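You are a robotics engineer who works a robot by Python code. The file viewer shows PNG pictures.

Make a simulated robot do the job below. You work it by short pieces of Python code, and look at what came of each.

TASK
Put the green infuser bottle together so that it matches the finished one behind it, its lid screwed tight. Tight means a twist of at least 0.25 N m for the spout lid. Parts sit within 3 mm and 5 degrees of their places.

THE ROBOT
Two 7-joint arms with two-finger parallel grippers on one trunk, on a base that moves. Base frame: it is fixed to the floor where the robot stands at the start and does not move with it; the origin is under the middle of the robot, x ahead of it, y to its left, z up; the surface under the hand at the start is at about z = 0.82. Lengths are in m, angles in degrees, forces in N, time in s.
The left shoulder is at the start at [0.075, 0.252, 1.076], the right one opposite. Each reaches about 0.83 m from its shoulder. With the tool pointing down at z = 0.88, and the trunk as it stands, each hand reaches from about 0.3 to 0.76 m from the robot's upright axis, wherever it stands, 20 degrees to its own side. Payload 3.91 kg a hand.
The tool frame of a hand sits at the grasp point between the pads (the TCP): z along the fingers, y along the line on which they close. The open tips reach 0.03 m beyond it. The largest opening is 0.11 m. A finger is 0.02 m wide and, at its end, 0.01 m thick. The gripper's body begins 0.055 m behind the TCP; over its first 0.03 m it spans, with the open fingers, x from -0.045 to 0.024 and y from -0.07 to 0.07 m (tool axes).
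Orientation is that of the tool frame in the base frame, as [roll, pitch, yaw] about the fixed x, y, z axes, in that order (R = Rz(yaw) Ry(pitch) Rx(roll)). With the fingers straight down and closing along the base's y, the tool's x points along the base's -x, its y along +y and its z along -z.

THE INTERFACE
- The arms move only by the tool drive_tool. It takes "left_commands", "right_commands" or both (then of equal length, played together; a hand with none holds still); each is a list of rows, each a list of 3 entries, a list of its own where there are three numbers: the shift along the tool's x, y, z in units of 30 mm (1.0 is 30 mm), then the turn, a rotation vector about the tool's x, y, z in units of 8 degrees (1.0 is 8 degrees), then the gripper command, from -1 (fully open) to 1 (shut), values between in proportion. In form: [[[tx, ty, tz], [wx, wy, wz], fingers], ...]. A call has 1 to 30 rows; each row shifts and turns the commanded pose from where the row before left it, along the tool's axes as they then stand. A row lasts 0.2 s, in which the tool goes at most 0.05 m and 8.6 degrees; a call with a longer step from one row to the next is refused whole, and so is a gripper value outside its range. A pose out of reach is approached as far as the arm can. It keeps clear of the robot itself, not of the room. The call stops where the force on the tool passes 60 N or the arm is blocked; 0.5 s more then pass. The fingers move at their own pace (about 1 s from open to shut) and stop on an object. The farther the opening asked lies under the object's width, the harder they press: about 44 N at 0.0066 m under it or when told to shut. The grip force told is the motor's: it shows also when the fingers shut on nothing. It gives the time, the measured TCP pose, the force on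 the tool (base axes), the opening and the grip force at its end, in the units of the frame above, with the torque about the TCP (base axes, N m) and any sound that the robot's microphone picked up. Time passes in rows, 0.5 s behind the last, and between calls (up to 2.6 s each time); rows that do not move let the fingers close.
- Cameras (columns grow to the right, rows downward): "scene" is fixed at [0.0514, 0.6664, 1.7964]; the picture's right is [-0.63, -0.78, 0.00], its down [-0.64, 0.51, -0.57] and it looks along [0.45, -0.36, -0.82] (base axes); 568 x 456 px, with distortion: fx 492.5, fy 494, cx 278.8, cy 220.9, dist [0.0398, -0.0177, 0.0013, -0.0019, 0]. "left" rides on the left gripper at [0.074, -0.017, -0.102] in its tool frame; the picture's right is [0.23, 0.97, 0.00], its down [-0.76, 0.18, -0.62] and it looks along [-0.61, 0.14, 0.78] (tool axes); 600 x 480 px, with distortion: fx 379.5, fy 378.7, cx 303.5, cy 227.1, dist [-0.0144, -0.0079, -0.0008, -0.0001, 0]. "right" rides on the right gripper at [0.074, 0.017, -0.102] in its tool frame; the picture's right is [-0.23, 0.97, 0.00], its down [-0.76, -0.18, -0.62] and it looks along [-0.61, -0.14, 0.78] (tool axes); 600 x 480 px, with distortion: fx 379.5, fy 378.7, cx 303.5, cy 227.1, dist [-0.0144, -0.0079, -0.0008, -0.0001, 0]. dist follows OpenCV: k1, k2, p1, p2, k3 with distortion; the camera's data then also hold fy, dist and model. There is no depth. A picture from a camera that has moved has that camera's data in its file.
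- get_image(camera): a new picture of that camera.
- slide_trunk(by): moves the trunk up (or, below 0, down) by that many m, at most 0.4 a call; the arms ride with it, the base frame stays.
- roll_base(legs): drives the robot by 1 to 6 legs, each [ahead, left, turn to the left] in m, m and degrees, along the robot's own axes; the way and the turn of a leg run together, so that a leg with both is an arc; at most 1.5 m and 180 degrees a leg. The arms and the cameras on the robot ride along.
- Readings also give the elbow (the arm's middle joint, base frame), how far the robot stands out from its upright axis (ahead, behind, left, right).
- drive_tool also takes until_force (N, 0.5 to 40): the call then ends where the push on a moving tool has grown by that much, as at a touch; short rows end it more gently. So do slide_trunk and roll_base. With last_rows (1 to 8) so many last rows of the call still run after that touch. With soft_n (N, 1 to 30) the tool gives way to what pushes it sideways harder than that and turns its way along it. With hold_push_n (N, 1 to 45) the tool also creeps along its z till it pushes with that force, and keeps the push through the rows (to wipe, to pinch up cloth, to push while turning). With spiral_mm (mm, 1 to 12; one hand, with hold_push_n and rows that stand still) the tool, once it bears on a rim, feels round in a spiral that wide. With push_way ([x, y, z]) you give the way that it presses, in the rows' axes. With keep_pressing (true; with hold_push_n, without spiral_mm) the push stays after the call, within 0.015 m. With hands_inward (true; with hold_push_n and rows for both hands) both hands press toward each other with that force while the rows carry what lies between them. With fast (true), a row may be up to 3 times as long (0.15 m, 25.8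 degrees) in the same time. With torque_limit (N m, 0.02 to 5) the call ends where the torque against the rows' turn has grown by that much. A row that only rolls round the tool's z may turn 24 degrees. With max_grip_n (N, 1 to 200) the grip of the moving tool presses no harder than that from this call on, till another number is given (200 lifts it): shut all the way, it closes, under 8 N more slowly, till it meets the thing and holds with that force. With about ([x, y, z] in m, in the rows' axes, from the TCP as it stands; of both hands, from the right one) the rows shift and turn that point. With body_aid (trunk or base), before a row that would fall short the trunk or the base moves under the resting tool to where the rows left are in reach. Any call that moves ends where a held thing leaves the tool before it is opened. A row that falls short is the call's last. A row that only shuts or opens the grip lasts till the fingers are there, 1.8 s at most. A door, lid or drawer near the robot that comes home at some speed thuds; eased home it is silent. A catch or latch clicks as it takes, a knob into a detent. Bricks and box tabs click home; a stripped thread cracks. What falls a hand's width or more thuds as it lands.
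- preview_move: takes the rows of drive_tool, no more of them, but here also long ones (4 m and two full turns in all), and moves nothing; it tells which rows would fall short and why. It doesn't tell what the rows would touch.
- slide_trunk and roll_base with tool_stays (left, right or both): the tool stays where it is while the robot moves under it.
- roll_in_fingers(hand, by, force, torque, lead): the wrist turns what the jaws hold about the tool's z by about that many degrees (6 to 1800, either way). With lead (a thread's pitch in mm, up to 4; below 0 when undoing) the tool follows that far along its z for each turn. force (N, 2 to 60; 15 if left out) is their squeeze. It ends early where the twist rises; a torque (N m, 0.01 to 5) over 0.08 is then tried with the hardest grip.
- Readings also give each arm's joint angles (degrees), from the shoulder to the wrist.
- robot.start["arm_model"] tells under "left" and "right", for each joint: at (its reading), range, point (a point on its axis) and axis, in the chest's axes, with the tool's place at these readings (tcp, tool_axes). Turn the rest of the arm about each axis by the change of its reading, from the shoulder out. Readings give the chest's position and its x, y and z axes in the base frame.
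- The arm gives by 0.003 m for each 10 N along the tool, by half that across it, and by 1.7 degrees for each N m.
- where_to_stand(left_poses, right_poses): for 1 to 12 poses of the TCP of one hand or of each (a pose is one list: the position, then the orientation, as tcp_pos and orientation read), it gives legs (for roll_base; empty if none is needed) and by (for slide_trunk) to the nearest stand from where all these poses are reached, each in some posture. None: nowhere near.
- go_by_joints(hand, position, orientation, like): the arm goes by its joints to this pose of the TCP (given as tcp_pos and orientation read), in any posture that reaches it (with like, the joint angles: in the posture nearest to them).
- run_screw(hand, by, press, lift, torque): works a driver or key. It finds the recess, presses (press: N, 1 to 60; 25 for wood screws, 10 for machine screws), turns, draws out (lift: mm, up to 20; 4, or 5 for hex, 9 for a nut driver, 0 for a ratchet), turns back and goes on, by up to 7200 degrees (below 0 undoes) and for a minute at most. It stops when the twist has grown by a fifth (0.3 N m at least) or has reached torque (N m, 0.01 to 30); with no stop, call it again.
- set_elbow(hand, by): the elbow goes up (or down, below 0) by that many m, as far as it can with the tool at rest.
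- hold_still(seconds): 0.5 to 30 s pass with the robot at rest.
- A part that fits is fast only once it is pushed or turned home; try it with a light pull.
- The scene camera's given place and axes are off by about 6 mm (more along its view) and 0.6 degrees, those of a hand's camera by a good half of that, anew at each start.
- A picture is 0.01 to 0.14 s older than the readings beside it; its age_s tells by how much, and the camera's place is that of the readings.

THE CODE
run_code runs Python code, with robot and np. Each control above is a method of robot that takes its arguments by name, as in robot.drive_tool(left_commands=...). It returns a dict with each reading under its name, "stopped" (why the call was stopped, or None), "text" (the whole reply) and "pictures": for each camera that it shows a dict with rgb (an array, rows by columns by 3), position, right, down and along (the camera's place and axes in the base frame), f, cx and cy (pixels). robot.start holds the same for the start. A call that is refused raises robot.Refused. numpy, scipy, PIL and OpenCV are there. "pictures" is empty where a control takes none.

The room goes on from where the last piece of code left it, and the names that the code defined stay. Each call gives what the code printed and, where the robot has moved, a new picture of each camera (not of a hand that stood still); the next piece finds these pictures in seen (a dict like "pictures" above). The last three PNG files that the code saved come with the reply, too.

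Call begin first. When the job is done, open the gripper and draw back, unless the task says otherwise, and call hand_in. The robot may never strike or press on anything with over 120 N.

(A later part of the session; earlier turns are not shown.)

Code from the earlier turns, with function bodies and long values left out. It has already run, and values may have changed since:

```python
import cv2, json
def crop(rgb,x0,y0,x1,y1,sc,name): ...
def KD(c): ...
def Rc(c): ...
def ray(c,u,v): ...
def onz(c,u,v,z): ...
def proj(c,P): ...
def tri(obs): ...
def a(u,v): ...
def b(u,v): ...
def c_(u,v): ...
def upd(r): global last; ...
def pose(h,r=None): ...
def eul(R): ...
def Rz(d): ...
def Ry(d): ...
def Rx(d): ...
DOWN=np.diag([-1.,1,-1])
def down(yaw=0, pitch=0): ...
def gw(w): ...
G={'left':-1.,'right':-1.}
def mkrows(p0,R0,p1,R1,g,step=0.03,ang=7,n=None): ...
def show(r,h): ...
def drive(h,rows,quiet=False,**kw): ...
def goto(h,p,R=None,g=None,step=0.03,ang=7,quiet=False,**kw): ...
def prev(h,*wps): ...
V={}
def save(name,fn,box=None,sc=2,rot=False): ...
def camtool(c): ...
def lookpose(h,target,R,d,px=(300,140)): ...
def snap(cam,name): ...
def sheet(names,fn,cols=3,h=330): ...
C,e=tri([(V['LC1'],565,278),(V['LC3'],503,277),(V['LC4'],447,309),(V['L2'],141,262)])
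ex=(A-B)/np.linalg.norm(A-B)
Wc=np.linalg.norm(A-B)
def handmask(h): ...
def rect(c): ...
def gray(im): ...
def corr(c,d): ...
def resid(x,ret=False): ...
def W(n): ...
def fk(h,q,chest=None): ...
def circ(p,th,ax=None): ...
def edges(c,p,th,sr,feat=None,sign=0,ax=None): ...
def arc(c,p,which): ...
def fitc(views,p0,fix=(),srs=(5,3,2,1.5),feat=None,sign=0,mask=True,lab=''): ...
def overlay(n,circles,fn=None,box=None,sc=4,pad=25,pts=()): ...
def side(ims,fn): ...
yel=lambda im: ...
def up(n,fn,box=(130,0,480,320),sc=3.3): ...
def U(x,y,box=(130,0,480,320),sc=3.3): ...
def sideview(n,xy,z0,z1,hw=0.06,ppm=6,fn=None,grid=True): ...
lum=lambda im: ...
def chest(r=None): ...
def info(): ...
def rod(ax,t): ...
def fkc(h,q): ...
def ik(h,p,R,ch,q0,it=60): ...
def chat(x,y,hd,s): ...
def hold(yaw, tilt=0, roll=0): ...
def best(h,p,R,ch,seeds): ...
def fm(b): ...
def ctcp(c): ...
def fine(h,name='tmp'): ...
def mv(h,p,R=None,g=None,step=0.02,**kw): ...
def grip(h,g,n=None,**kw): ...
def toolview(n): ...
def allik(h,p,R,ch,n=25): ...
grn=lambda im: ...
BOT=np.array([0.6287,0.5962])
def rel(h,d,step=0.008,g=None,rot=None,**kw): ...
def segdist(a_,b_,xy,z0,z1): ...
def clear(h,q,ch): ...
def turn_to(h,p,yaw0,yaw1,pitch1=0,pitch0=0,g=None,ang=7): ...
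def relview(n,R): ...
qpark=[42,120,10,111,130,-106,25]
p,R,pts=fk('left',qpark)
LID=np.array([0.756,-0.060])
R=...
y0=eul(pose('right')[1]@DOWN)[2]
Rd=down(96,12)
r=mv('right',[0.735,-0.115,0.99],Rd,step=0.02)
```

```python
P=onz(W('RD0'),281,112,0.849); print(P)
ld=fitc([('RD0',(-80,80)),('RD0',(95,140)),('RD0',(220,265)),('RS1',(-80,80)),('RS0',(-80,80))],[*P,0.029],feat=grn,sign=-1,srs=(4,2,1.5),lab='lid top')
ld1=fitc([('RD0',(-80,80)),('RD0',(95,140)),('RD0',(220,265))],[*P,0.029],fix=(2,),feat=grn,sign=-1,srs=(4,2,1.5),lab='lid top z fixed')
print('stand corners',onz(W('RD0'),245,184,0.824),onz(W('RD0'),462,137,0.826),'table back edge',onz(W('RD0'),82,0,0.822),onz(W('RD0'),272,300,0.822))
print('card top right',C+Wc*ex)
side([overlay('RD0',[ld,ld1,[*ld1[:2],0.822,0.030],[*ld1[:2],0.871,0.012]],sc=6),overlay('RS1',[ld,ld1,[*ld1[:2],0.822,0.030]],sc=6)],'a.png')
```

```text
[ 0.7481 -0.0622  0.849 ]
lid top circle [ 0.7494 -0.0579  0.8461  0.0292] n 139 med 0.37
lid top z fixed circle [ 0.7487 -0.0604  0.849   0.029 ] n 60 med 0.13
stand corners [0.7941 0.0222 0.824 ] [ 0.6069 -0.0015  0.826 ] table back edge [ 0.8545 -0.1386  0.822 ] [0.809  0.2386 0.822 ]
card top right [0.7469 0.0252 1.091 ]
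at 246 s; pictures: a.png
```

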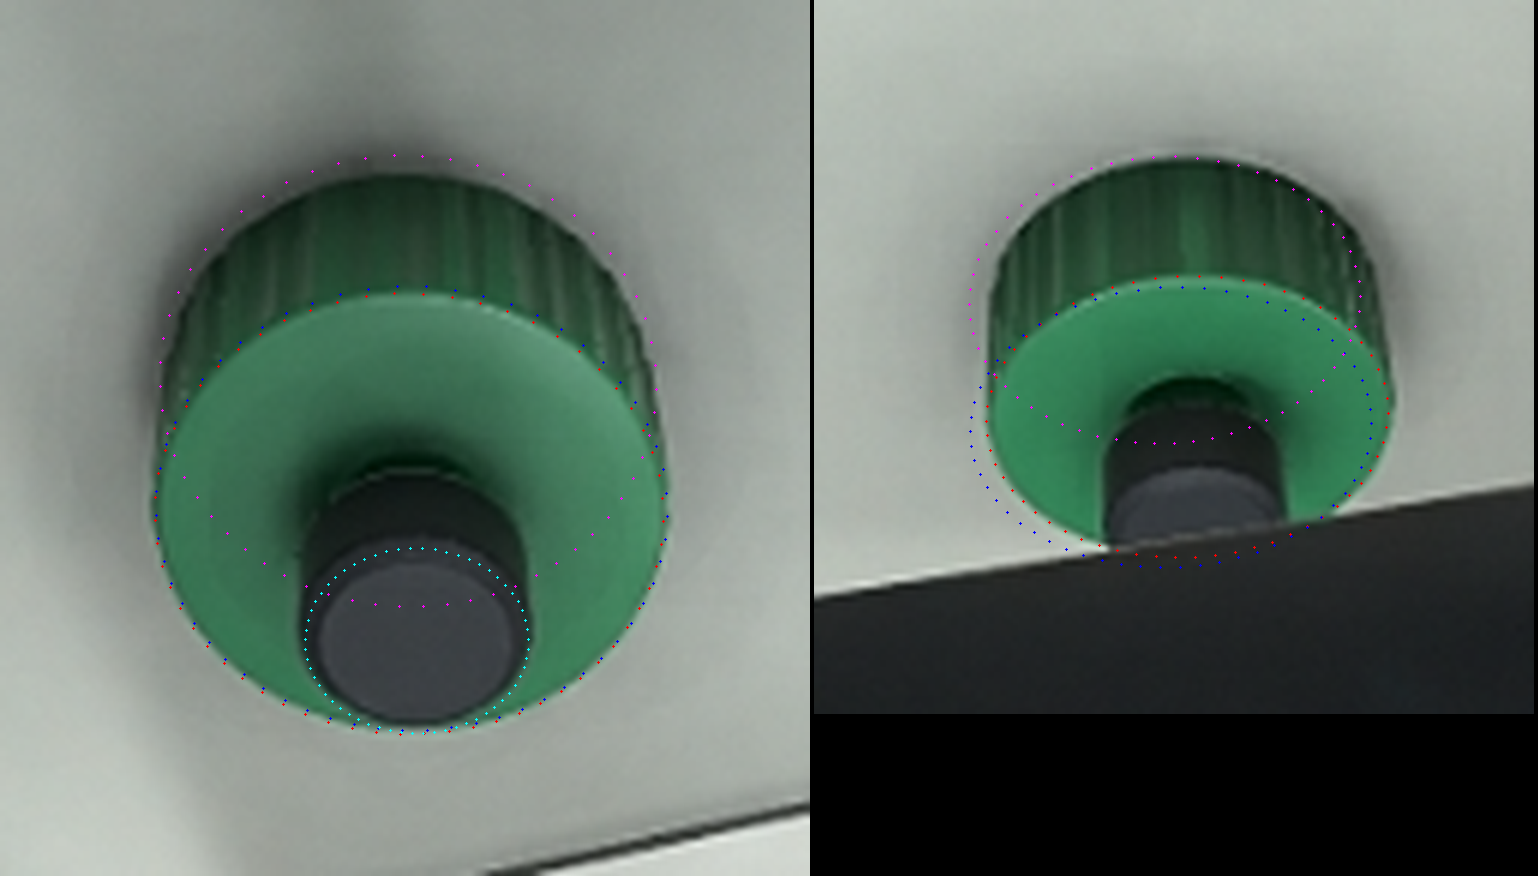

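```python
Rd=down(97,12); Cg=np.array([0.7493,-0.0588,0.839]); Pg=Cg-0.020*Rd[:,2]; print(Pg)
mv('right',Pg-0.07*Rd[:,2],Rd,step=0.012,g=gw(0.078))
r=mv('right',Pg-0.03*Rd[:,2],Rd,step=0.006,until_force=4)
fine('right','RD1'); V['RD1']['open']=False
ld2=fitc([('RD1',(-80,80)),('RD1',(95,130)),('RD1',(230,265))],ld,fix=(3,),feat=grn,sign=-1,srs=(6,3,1.5),lab='lid top')
overlay('RD1',[ld2],'a.png',sc=4,pad=50); print(r['right_elbow'])
```

```text
[ 0.7498 -0.0629  0.8586]
right t 248.3 p [0.7532, -0.0773, 0.9281] o [-179.8, 11.9, -82.8] F [0.0, 0.9, 0.8] T [0.01, 0.02, -0.02] w 0.0786 gf 0.2 | stop: None
    ["right joints allow a turn about the tool's z of: [60.0, -290.0]"]
right t 250.3 p [0.7529, -0.0693, 0.8883] o [-179.8, 11.8, -83.4] F [0.1, -0.1, -0.6] T [-0.01, 0.01, -0.02] w 0.0786 gf 0.0 | stop: None
    ["right joints allow a turn about the tool's z of: [60.0, -290.0]"]
lid top circle [ 0.7495 -0.0575  0.8461  0.0292] n 32 med 0.12
[0.5188, -0.2813, 1.1635]
at 250 s; pictures: scene, right, a.png
```

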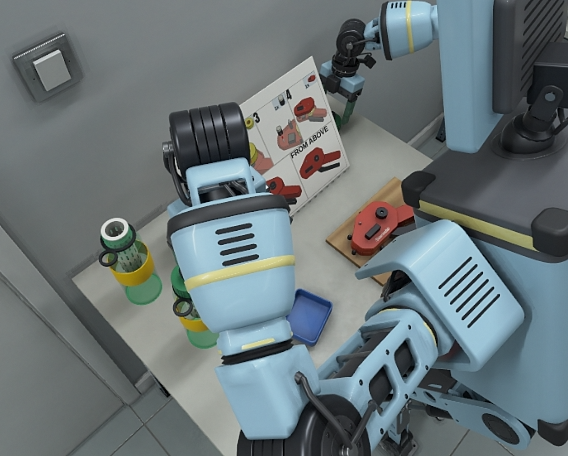

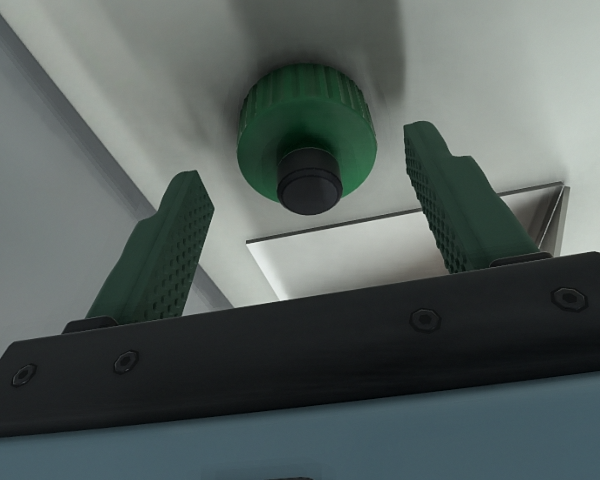

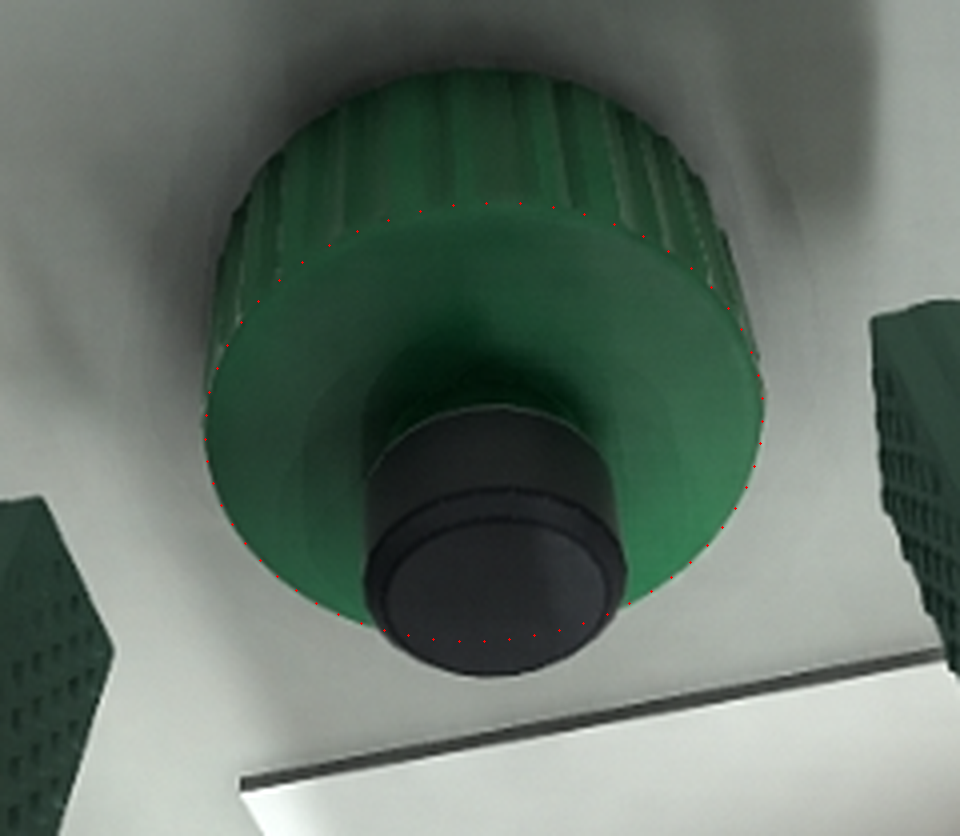

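```python
Cg=np.array([0.7495,-0.0582,0.838]); Pg=Cg-0.021*Rd[:,2]
r=mv('right',Pg,Rd,step=0.005,until_force=4)
r=grip('right',1,16); fine('right','RD2')
if r['right_width']>0.05:
    rel('right',[0,-0.005,0.03],step=0.006)
    r=rel('right',[-0.11,-0.03,0],step=0.012); fine('right','RD3')
    r=rel('right',[0,0,-0.035],step=0.002,until_force=3); fine('right','RD4')
    side([V[n]['rgb'][:320,100:500] for n in('RD2','RD3','RD4')],'a.png')
```

```text
right t 251.8 p [0.7489, -0.0628, 0.8601] o [179.7, 12.3, -82.7] F [-0.3, 0.6, -0.4] T [0.01, -0.04, -0.02] w 0.0786 gf 0.2 | stop: None
    ["right joints allow a turn about the tool's z of: [60.0, -290.0]"]
right t 254.2 p [0.7489, -0.063, 0.861] o [179.8, 12.3, -82.7] F [0.4, 0.0, -0.1] T [-0.02, 0.0, 0.01] w 0.0586 gf 13.1 | stop: None
    ["right joints allow a turn about the tool's z of: [60.0, -290.0]"]
right t 255.6 p [0.7483, -0.0689, 0.8912] o [179.9, 12.2, -82.8] F [0.3, -0.5, 0.1] T [0.01, -0.01, 0.02] w 0.0586 gf 13.0 | stop: None
    ["right joints allow a turn about the tool's z of: [60.0, -290.0]"]
right t 258.1 p [0.6401, -0.098, 0.8902] o [179.9, 12.3, -82.8] F [0.5, -0.1, -0.8] T [0.03, 0.02, -0.01] w 0.0586 gf 13.9 | stop: None
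    ["right joints allow a turn about the tool's z of: [40.0, -310.0]"]
right t 262.1 p [0.6374, -0.0977, 0.8609] o [179.9, 12.1, -82.7] F [-0.6, 0.0, -0.8] T [0.01, -0.03, 0.02] w 0.0586 gf 13.0 | stop: stopped in row 18 (right hand): the force on the tool changed by as much as was asked; the commanded pose now lies on the row's line, as far along as the tool got
    ["right joints allow a turn about the tool's z of: [40.0, -310.0]", "stopped in row 18 (right hand): the force on the tool changed by as much as was asked; the commanded pose now lies on the row's line, as far along as the tool got"]
at 262 s; pictures: scene, right, a.png
```

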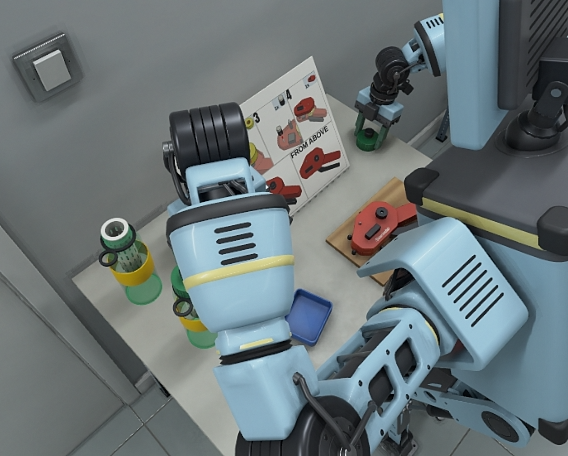

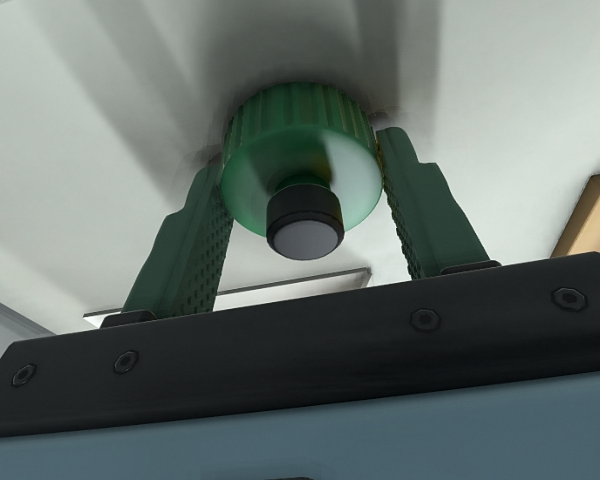

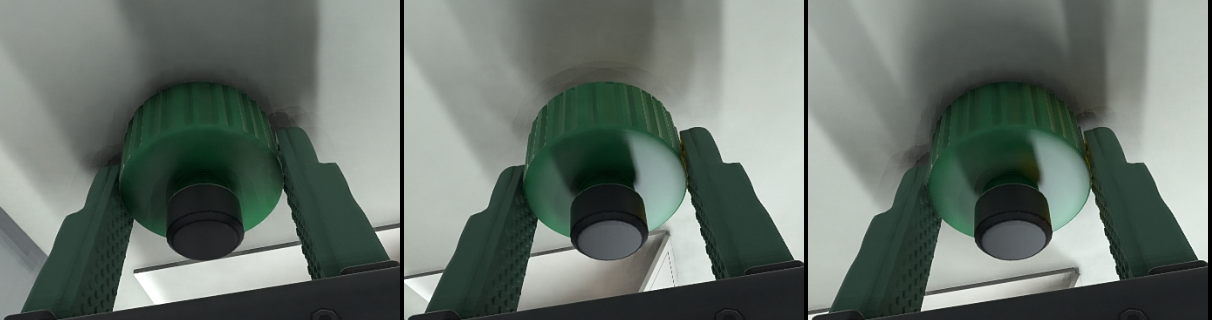

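```python
grip('right',gw(0.078))
rel('right',[0,-0.008,0.045],step=0.012)
Rd=down(97,0); LID=np.array([0.6385,-0.0935])
mv('right',[*LID,0.895],Rd,step=0.008)
fine('right','RD5')
def lidfit(n,z0,x0=(0,0)):
    n=toolview(n)
    sp=fitc([(n,(100,260))],[x0[0],x0[1],z0+0.0205,0.0127],fix=(3,),feat=lum,sign=1,srs=(8,4,1.5),lab='spout')
    t=fitc([(n,(-75,75)),(n,(100,135)),(n,(225,260))],[x0[0],x0[1],z0,0.029],fix=(3,),srs=(8,4,1.5),lab='lid top')
    return n,t,sp
n,t,sp=lidfit('RD5',0.847-0.895)
overlay(n,[t,sp],'a.png',sc=5,pad=50); print(ctcp(V['RD5'])[0])
```

```text
right t 263.1 p [0.6374, -0.0977, 0.8609] o [179.9, 12.1, -82.7] F [-0.3, 1.3, 0.3] T [-0.02, -0.02, -0.03] w 0.0785 gf 0.1 | stop: None
    ["right joints allow a turn about the tool's z of: [40.0, -310.0]"]
right t 264.3 p [0.637, -0.1047, 0.9042] o [179.8, 12.2, -82.8] F [-0.1, -0.1, 0.1] T [-0.03, -0.04, 0.02] w 0.0785 gf 0.1 | stop: None
    ["right joints allow a turn about the tool's z of: [40.0, -310.0]"]
right t 265.1 p [0.6397, -0.0934, 0.8966] o [180.0, -0.3, -83.2] F [-0.5, -0.2, -0.8] T [-0.02, -0.01, 0.02] w 0.0785 gf 0.1 | stop: None
    ["right joints allow a turn about the tool's z of: [30.0, -320.0]"]
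spout circle [-0.0001  0.0014 -0.029   0.0127] n 41 med 0.12
lid top circle [-0.0003  0.0015 -0.0482  0.029 ] n 50 med 0.13
[ 0.6391 -0.0931  0.8957]
at 265 s; pictures: scene, right, a.png
```

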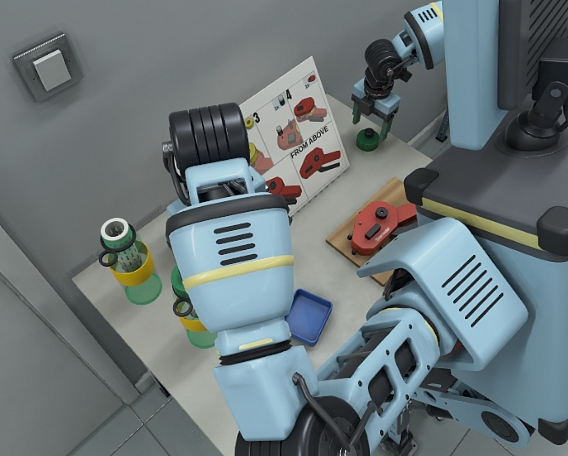

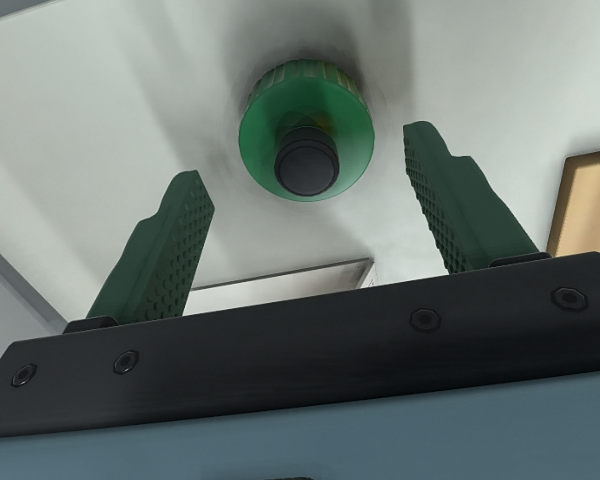

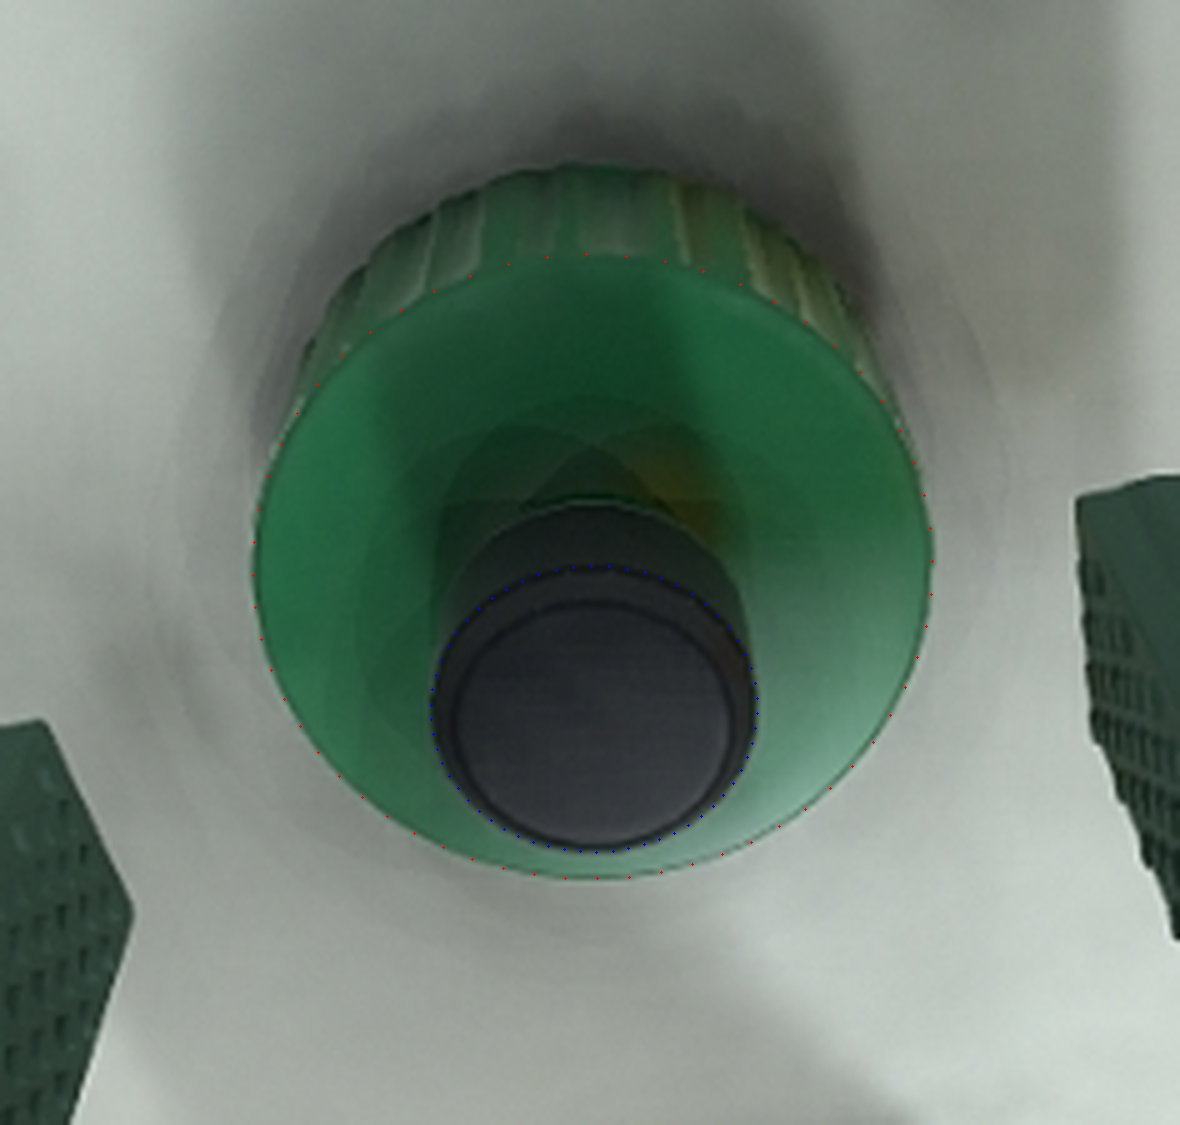

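```python
rel('right',Rz(97)@np.array([-0.0002,0.002,0]))
r=rel('right',[0,0,-0.036],step=0.004,until_force=4)
grip('right',1,16); fine('right','RD6'); n,t,sp=lidfit('RD6',-0.012)
grip('right',gw(0.074))
drive('right',[[[0,0,0],[0,0,-1.25],G['right']]]*9)
print(fine('right','RD7')); n,t,sp=lidfit('RD7',-0.012)
r=grip('right',1,25); print(fine('right','RD8')); n,t,sp=lidfit('RD8',-0.012)
overlay(n,[t,sp],'a.png',sc=4,pad=50); print(r['right_joint angles'])
```

```text
right t 265.5 p [0.6363, -0.095, 0.8968] o [180.0, -0.2, -83.2] F [-0.2, -0.3, 1.0] T [-0.02, 0.02, -0.01] w 0.0785 gf 0.0 | stop: None
    ["right joints allow a turn about the tool's z of: [30.0, -320.0]"]
right t 267.9 p [0.6369, -0.0937, 0.862] o [180.0, -0.2, -83.2] F [0.3, 0.3, 0.5] T [-0.04, 0.05, 0.0] w 0.0785 gf 0.1 | stop: None
    ["right joints allow a turn about the tool's z of: [30.0, -320.0]"]
right t 270.0 p [0.637, -0.0938, 0.8619] o [180.0, -0.2, -83.2] F [-0.1, 0.6, -1.1] T [0.0, -0.02, -0.01] w 0.0585 gf 12.5 | stop: None
    ["right joints allow a turn about the tool's z of: [30.0, -320.0]"]
spout circle [ 0.0006 -0.0007  0.0053  0.0127] n 40 med 0.06
lid top circle [ 0.0001 -0.0005 -0.0139  0.029 ] n 44 med 0.19
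right t 271.0 p [0.6371, -0.0938, 0.8619] o [180.0, -0.2, -83.2] F [0.4, 0.2, 0.2] T [0.02, 0.0, -0.02] w 0.0744 gf 0.1 | stop: None
    ["right joints allow a turn about the tool's z of: [30.0, -320.0]"]
right t 273.2 p [0.6354, -0.0951, 0.8598] o [180.0, -0.2, 7.0] F [0.5, -0.4, 0.4] T [-0.01, -0.02, 0.01] w 0.0744 gf 0.1 | stop: None
    ["right joints allow a turn about the tool's z of: [120.0, -230.0]"]
(array([ 0.637 , -0.0948,  0.86  ]), array([[ 0.9926,  0.1213,  0.0019],
       [ 0.1213, -0.9926, -0.0029],
       [ 0.0015,  0.0031, -1.    ]]))
spout circle [ 0.0006 -0.0028  0.0042  0.0127] n 39 med 0.13
lid top circle [-0.0015 -0.0023 -0.0133  0.029 ] n 46 med 0.17
right t 274.8 p [0.6355, -0.0952, 0.8598] o [180.0, -0.2, 7.1] F [0.4, -0.2, -0.3] T [0.0, -0.04, 0.02] w 0.0576 gf 26.0 | stop: None
    ["right joints allow a turn about the tool's z of: [120.0, -230.0]"]
(array([ 0.6371, -0.0949,  0.86  ]), array([[ 0.9925,  0.1225,  0.0018],
       [ 0.1226, -0.9925, -0.003 ],
       [ 0.0014,  0.0032, -1.    ]]))
spout circle [-0.0222  0.0045  0.0298  0.0127] n 22 med 0.49
lid top circle [-0.0014 -0.0005 -0.0134  0.029 ] n 49 med 0.18
[124.4, 32.3, -121.1, 97.9, -85.3, 63.3, 58.3]
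at 275 s; pictures: scene, right, a.png
```

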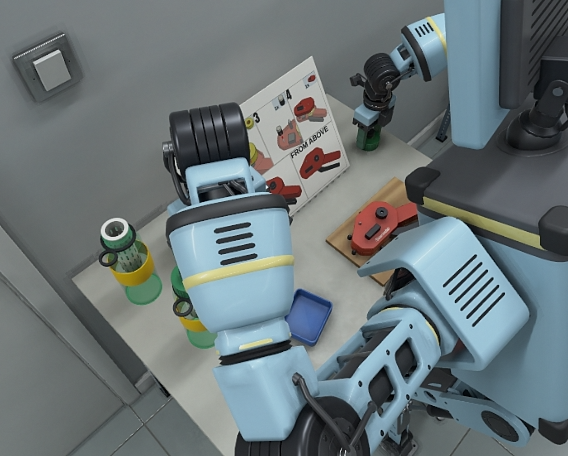

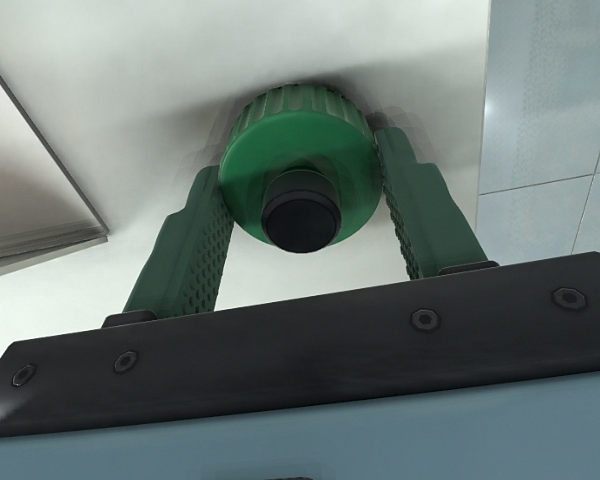

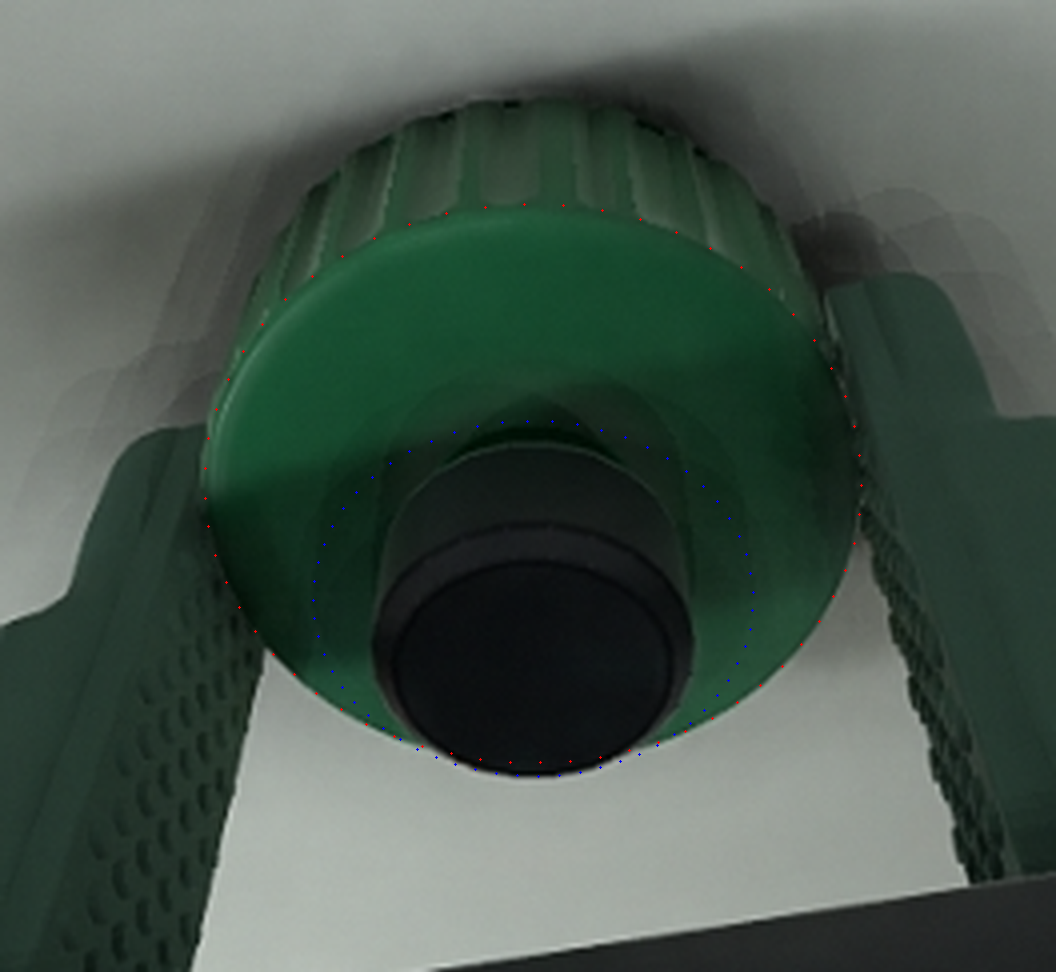

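```python
BIAS=np.array([-0.0015,-0.0005,0])
rel('right',[0,-0.01,0.05],step=0.008)
mv('right',[0.60,-0.14,1.15],down(187),step=0.02)
r=turn_to('right',[0.595,-0.11,1.2],-173,-10); print(r['right_joint angles'],r['right_elbow'])
fine('right','RD9'); n=toolview('RD9')
t=fitc([(n,(-75,75)),(n,(100,135)),(n,(225,260))],[-0.0014,-0.0005,-0.0134,0.029],fix=(3,),srs=(4,1.5),lab='lid top')
r=upd(robot.roll_base(legs=[[-0.17,0.0,0],[0,0,-3.2]])); print(r['stopped'],r['robot x, y, heading'])
r=upd(robot.slide_trunk(by=0.04)); print(r['stopped']); info()
```

```text
right t 276.6 p [0.6379, -0.1048, 0.9095] o [180.0, -0.2, 7.1] F [-0.5, 0.8, -0.6] T [0.02, 0.01, -0.04] w 0.0576 gf 26.0 | stop: None
    ["right joints allow a turn about the tool's z of: [120.0, -230.0]"]
right t 279.8 p [0.6026, -0.1417, 1.1502] o [-179.7, 0.0, 6.8] F [0.2, -1.2, -0.6] T [-0.02, -0.01, 0.02] w 0.0576 gf 25.9 | stop: None
    ["right joints allow a turn about the tool's z of: [130.0, -230.0]"]
right t 284.9 p [0.5934, -0.1102, 1.2004] o [-179.7, 0.2, 169.9] F [-0.8, -0.5, 0.2] T [0.0, 0.0, 0.01] w 0.0576 gf 26.0 | stop: None
    ["right joints allow a turn about the tool's z of: [290.0, -70.0]"]
[144.6, 37.9, -88.0, 95.9, -64.4, 107.1, -104.7] [0.4487, -0.3636, 1.2914]
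lid top circle [-0.0008 -0.0006 -0.0138  0.029 ] n 46 med 0.33
None [-0.0531, 0.0447, 0.2]
None
   trunk travel left (down, up) [-0.454, 0.06]
   robot x, y, heading [-0.053, 0.0448, 0.2]
   stands out [0.514, 0.28, 0.622, 0.497]
   chest position [-0.0239, 0.0464, 1.2019]
   chest axes [[0.9382, 0.0008, -0.3462], [-0.0009, 1.0, 0.0], [0.3462, 0.0003, 0.9382]]
   left_tcp_pos [0.2302, 0.4853, 1.2909]
   left_orientation [-179.4, 3.0, -179.4]
   left_joint angles [44.0, 117.9, 11.0, 111.9, 129.1, -107.4, 26.3]
   left_elbow [-0.0436, 0.5903, 1.3524]
   right_tcp_pos [0.4143, -0.1431, 1.2396]
   right_orientation [-179.8, 0.2, 166.7]
   right_joint angles [128.5, 35.7, -74.2, 93.2, -72.4, 115.0, -103.2]
   right_elbow [0.2655, -0.3761, 1.2922]
at 288 s; pictures: scene, right, left
```

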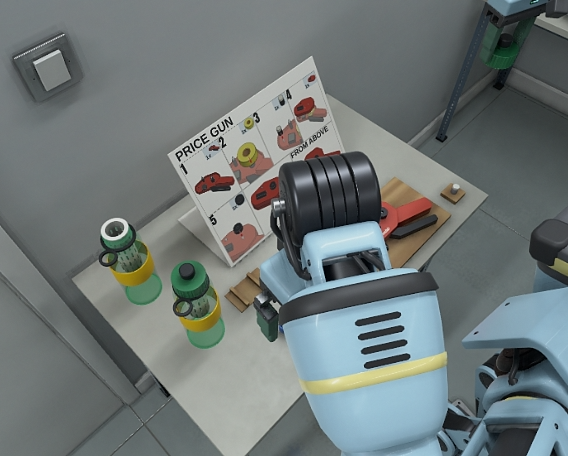

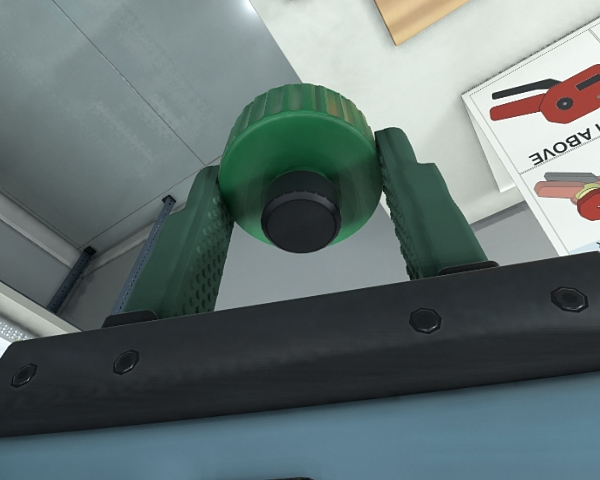

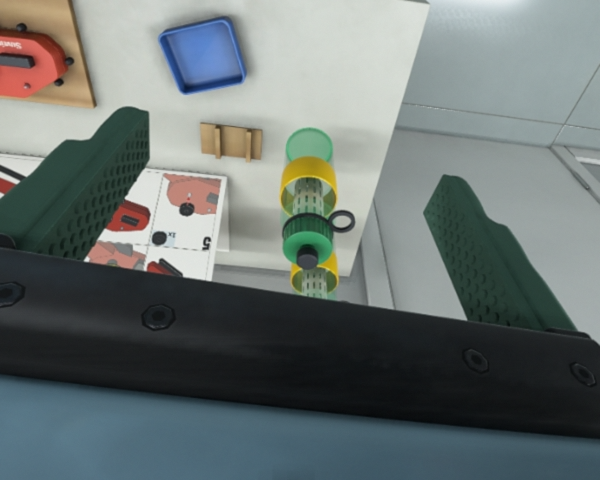

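```python
for st in [(0.12,0.95,-15,0.08),(0.12,0.93,-20,0.08),(0.13,0.93,-25,0.08),(0.12,0.93,-20,0.04),(0.10,0.90,-20,0.08)]:
    ch=chat(*st); print(st)
    for P,R in (([*BOT,0.89],hold(-55,10)),([*BOT,0.89],hold(-62,10))):
        q,e,m,el=ik('left',P,R,ch,[80,-5,-85,70,-25,-35,-95]); print('   L',np.round(q),round(e,4),round(m),el)
    q,e,m,el=ik('right',[*BOT,1.08],down(-10),ch,[120,30,-100,70,-80,90,-140]); print('   R',np.round(q),round(e,4),round(m),el,clear('right',q,ch))
r=upd(robot.roll_base(legs=[[-0.02,0.94,0],[0,0,-20]])); print(r['stopped'],r['robot x, y, heading'])
qlev=[72,38,-90,132,-35,-55,-95]
p,R,pts=fk('left',qlev); print(p,R[:,2],R[:,0],pts[3])
bx,by_,hd=r['robot x, y, heading']
Pw=np.array([bx,by_,0])+Rz(hd)@np.array([0.42,0.0,1.05]); Rw=hold(hd-40,0)
q,e,m,el=ik('left',Pw,Rw,chest(),qlev); print(Pw,q,e,m,el)
r=upd(robot.go_by_joints(hand='left',position=Pw.tolist(),orientation=eul(Rw).tolist(),like=q.tolist())); show(r,'left'); info()
```

```text
(0.12, 0.95, -15, 0.08)
   L [ 80.  -5. -86.  68. -26. -33. -93.] 0.0 18 [0.4894 1.052  0.9749]
   L [ 82.  -3. -87.  68. -25. -25. -93.] 0.0 20 [0.4983 1.0615 0.9808]
   R [ 132.   32.  -99.   77.  -76.   94. -141.] 0.0 21 [0.3477 0.4716 1.2422] ref: upper 0.215 fore 0.180 | basket fore 0.294
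(0.12, 0.93, -20, 0.08)
   L [ 79.   5. -85.  79. -25. -39. -95.] 0.0 28 [0.5172 1.055  0.9661]
   L [ 81.   8. -85.  79. -24. -30. -94.] 0.0 31 [0.5264 1.0654 0.9739]
   R [ 131.   22.  -98.   71.  -75.   93. -142.] 0.0 22 [0.3449 0.4777 1.2446] ref: upper 0.217 fore 0.181 | basket fore 0.296
(0.13, 0.93, -25, 0.08)
   L [ 77.  11. -83.  86. -26. -44. -95.] 0.0 34 [0.5453 1.0549 0.96  ]
   L [ 79.  14. -84.  86. -25. -35. -95.] 0.0 37 [0.5549 1.0663 0.9686]
   R [ 130.   15.  -97.   66.  -75.   93. -145.] 0.0 22 [0.3398 0.4909 1.2442] ref: upper 0.215 fore 0.180 | basket fore 0.293
(0.12, 0.93, -20, 0.04)
   L [ 87.   7. -85.  87. -18. -44. -98.] 0.0 30 [0.5419 1.0565 0.9464]
   L [ 89.   9. -87.  86. -16. -35. -98.] 0.0 32 [0.551  1.0681 0.9559]
   R [ 138.   22.  -97.   70.  -72.   97. -142.] 0.0 18 [0.3472 0.478  1.2248] ref: upper 0.200 fore 0.168 | basket fore 0.276
(0.1, 0.9, -20, 0.08)
   L [ 79.  11. -84.  83. -25. -37. -95.] 0.0 34 [0.5072 1.0544 0.9679]
   L [ 81.  13. -85.  82. -24. -28. -94.] 0.0 36 [0.5152 1.0643 0.9763]
   R [ 130.   16.  -98.   64.  -75.   93. -142.] 0.0 22 [0.3451 0.4773 1.2442] ref: upper 0.216 fore 0.181 | basket fore 0.295
None [-0.0772, 1.0001, -19.7]
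[0.3226 0.863  1.0127] [ 0.5302 -0.8477 -0.02  ] [-0.0066 -0.0278  0.9996] [0.3196 1.3167 1.0218]
[0.3182 0.8585 1.05  ] [ 73.1917  37.5985 -85.4205 135.3524 -28.5008 -54.6945 -98.9494] 4.0869423338773246e-16 8.647649493133372 [0.3246 1.3128 1.0276]
left t 303.3 p [0.3175, 0.8575, 1.0504] o [119.9, -89.9, 0.4] F [-0.4, -0.1, 0.5] T [-0.01, 0.0, -0.03] w 0.11 gf 0.1 | stop: None
   trunk travel left (down, up) [-0.452, 0.062]
   robot x, y, heading [-0.0772, 1.0, -19.7]
   stands out [0.513, 0.28, 0.495, 0.498]
   chest position [-0.0528, 0.9901, 1.2037]
   chest axes [[0.8841, -0.3174, -0.343], [0.3379, 0.9412, 0.0], [0.3228, -0.1159, 0.9393]]
   left_tcp_pos [0.3175, 0.8575, 1.0504]
   left_orientation [119.9, -89.9, 0.4]
   left_joint angles [86.8, 36.9, -99.4, 135.2, -31.1, -60.6, -86.8]
   left_elbow [0.3559, 1.3005, 1.0806]
   right_tcp_pos [0.296, 0.663, 1.2408]
   right_orientation [-179.8, 0.2, 146.8]
   right_joint angles [128.3, 35.7, -74.3, 93.3, -72.4, 114.8, -103.2]
   right_elbow [0.0772, 0.4936, 1.2951]
at 303 s; pictures: scene, right, left
```

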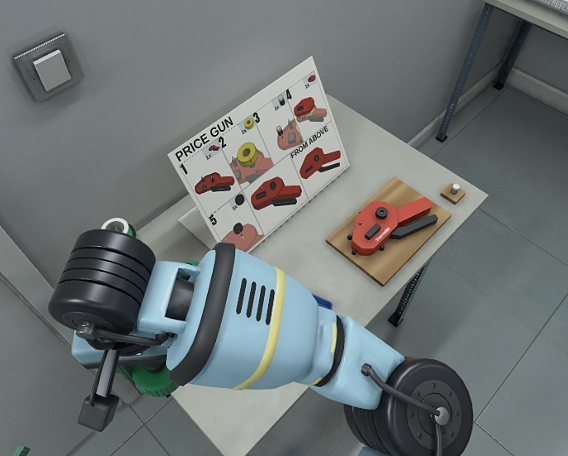

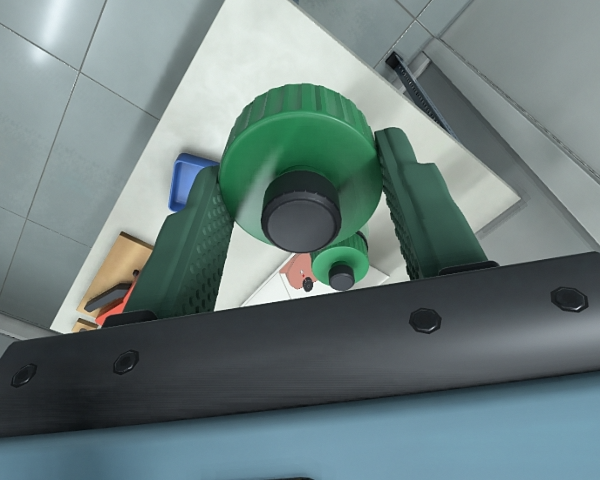

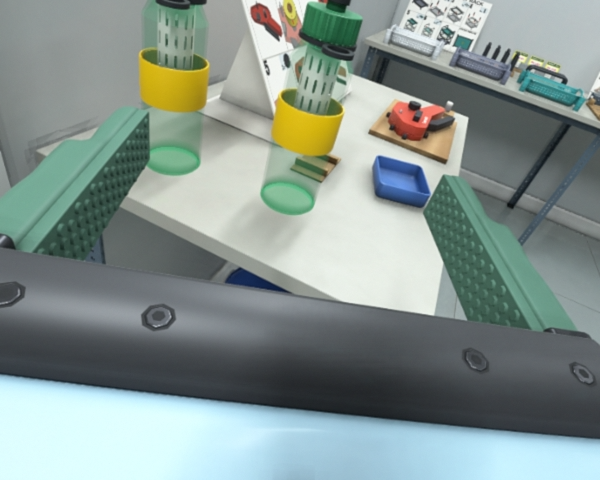

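```python
r=upd(robot.roll_base(legs=[[0.19,0,0]])); print(r['stopped'],r['robot x, y, heading'],r['left_elbow'])
r=upd(robot.slide_trunk(by=-0.025)); print(r['stopped'])
Rw=hold(-62,-20); Pw=np.array([*BOT,0])-0.17*hold(-62)[:,2]+[0,0,1.03]
r=mv('left',Pw,Rw); print(r['left_elbow'],r['left_joint angles'])
mv('right',[0.60,0.597,1.19],down(-5),step=0.02)
r=mv('right',[*BOT,1.125],down(-5),step=0.012); print(r['right_elbow'],r['right_joint angles'])
fine('right','RE0'); fine('left','LX0'); V['RE0']['open']=False
side([cv2.resize(V['RE0']['rgb'][0:160,215:395],None,fx=5,fy=5,interpolation=cv2.INTER_CUBIC),sideview('LX0',BOT,1.01,1.125,ppm=7)],'a.png')
```

```text
None [0.1042, 0.9325, -19.6] [0.5356, 1.2363, 1.0798]
None
left t 307.8 p [0.5512, 0.7456, 1.0293] o [0.3, -70.2, 117.9] F [0.6, -0.1, -1.0] T [0.02, -0.03, -0.01] w 0.11 gf 0.1 | stop: None
    ["left joints allow a turn about the tool's z of: [140.0, -320.0]"]
[0.4595, 1.2087, 0.9184] [57.2, 26.8, -65.5, 115.8, -64.9, -29.7, -81.0]
right t 309.7 p [0.5975, 0.5967, 1.191] o [-179.8, 0.2, 175.0] F [-0.2, -0.8, -0.7] T [0.0, 0.0, 0.01] w 0.0574 gf 25.7 | stop: None
    ["right joints allow a turn about the tool's z of: [340.0, -20.0]"]
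right t 311.3 p [0.6273, 0.5959, 1.1272] o [-179.9, 0.1, 174.9] F [0.0, -0.4, -1.4] T [0.01, -0.01, -0.01] w 0.0574 gf 25.7 | stop: None
    ["right joints allow a turn about the tool's z of: [340.0, -20.0]"]
[0.3387, 0.5055, 1.2653] [133.1, 18.0, -97.1, 61.3, -73.8, 97.7, -151.5]
at 311 s; pictures: scene, right, left, a.png
```

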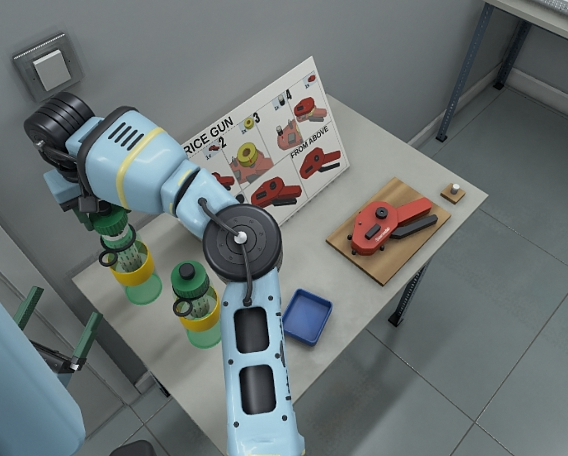

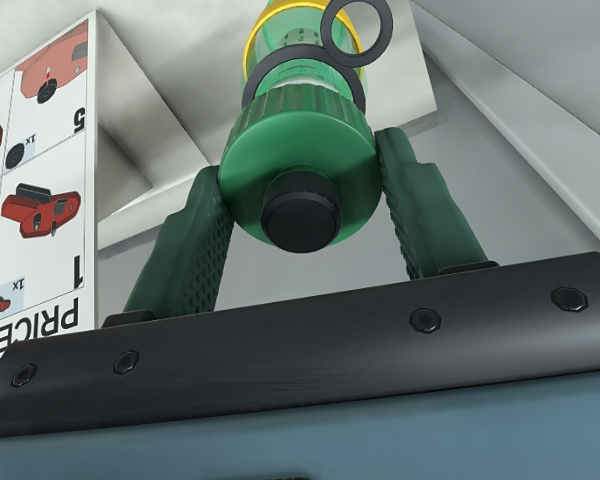

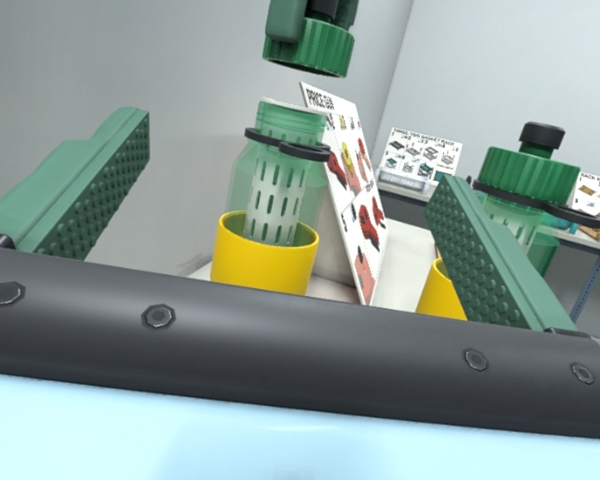

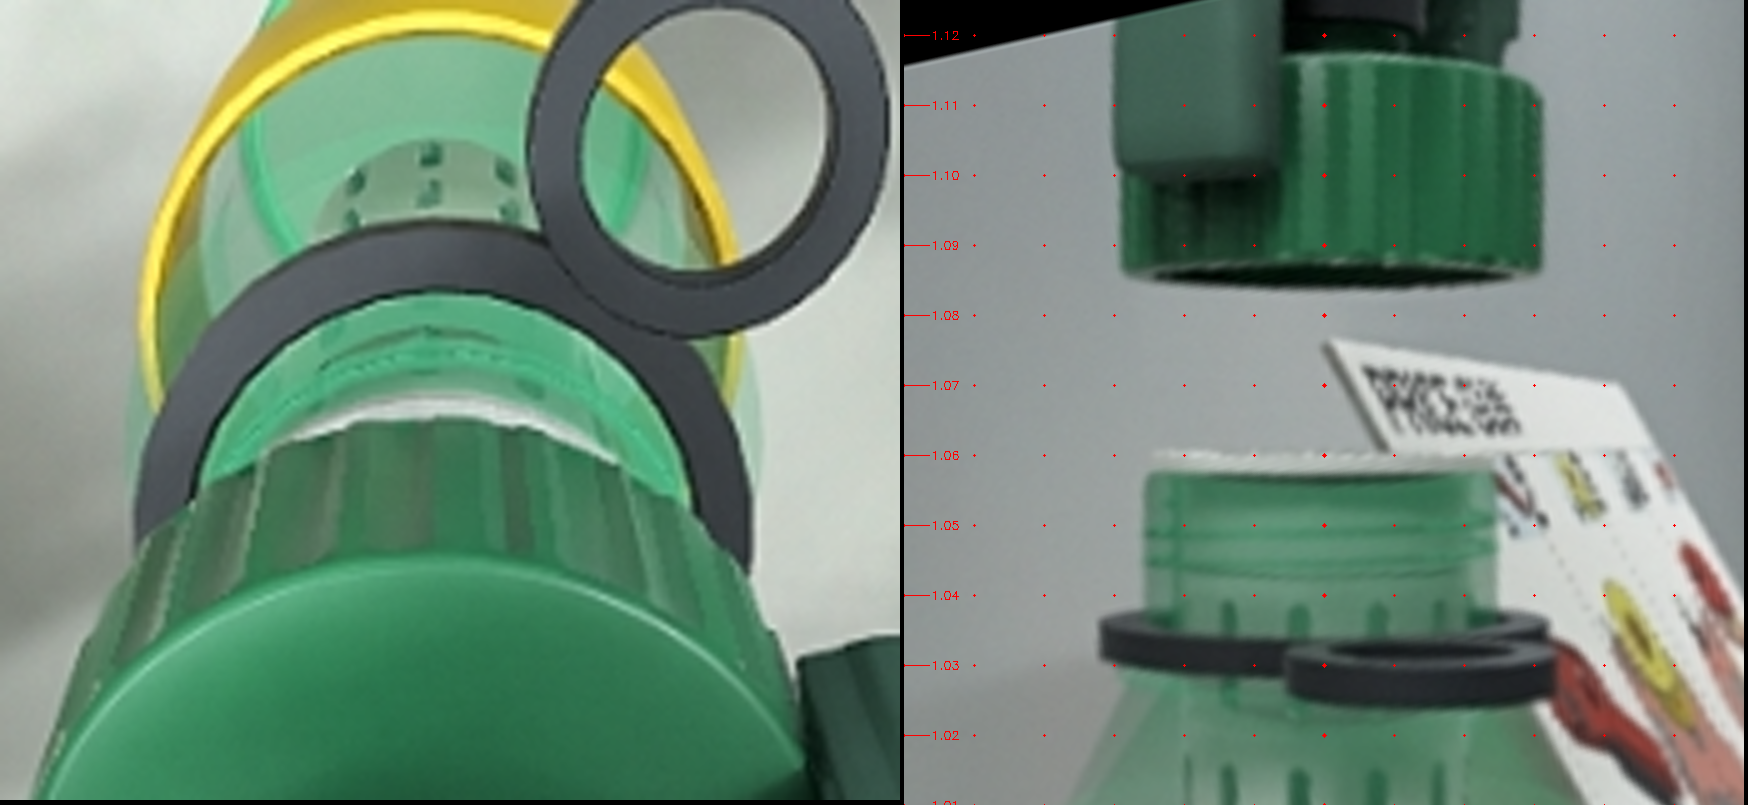

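```python
V['RL9']['open']=False; V['RK8']['open']=False
m9=fitc([('RL9',(100,260))],[*BOT,1.0575,0.0246],fix=(2,3),feat=grn,sign=-1,srs=(4,2,1.5),lab='mouth RL9')
l9=fitc([('RL9',(45,100)),('RL9',(-100,-45))],[*BOT,1.0358,0.0319],fix=(2,3),feat=lum,sign=1,srs=(4,2,1.5),lab='loop RL9')
f8=fitc(['RK8'],[*BOT,1.0597,0.017],fix=(2,3),feat=lum,sign=1,srs=(4,2,1.5),lab='flange RK8')
l8=fitc([('RK8',(-75,75))],[*BOT,1.0358,0.026],fix=(2,3),feat=lum,sign=-1,srs=(3,2,1.5),lab='loop inner RK8')
lE=fitc([('RE0',(-65,65))],[*BOT,1.0358,0.026],fix=(2,3),feat=lum,sign=-1,srs=(3,2,1.5),lab='loop inner RE0')
print('tcp',ctcp(V['RE0'])[0])
rel('right',[0.0013,0.0007,-0.022],step=0.004,until_force=3)
fine('right','RE1'); fine('left','LX1'); V['RE1']['open']=False
lE1=fitc([('RE1',(-40,40))],[*BOT,1.0358,0.026],fix=(2,3),feat=lum,sign=-1,srs=(3,2,1.5),lab='loop inner RE1'); print('tcp',ctcp(V['RE1'])[0])
side([overlay('RE0',[lE,[*lE[:3],0.0319]],sc=5),sideview('LX1',BOT,1.01,1.11,hw=0.05,ppm=9)],'a.png')
```

```text
mouth RL9 circle [0.6285 0.5967 1.0575 0.0246] n 41 med 0.12
loop RL9 circle [0.628  0.597  1.0358 0.0319] n 28 med 0.24
flange RK8 circle [0.6293 0.5953 1.0597 0.017 ] n 90 med 0.13
loop inner RK8 circle [0.6292 0.5961 1.0358 0.026 ] n 38 med 0.11
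loop inner RE0 circle [0.629  0.5967 1.0358 0.026 ] n 33 med 0.12
tcp [0.6278 0.5969 1.1262]
right t 313.0 p [0.6297, 0.5964, 1.1046] o [179.8, -0.3, 174.8] F [0.5, 0.0, -0.5] T [-0.02, 0.01, 0.03] w 0.0574 gf 25.8 | stop: None
    ["right joints allow a turn about the tool's z of: [340.0, -20.0]"]
loop inner RE1 circle [0.628  0.5967 1.0358 0.026 ] n 21 med 0.1
tcp [0.63   0.5973 1.1025]
at 313 s; pictures: scene, right, a.png
```

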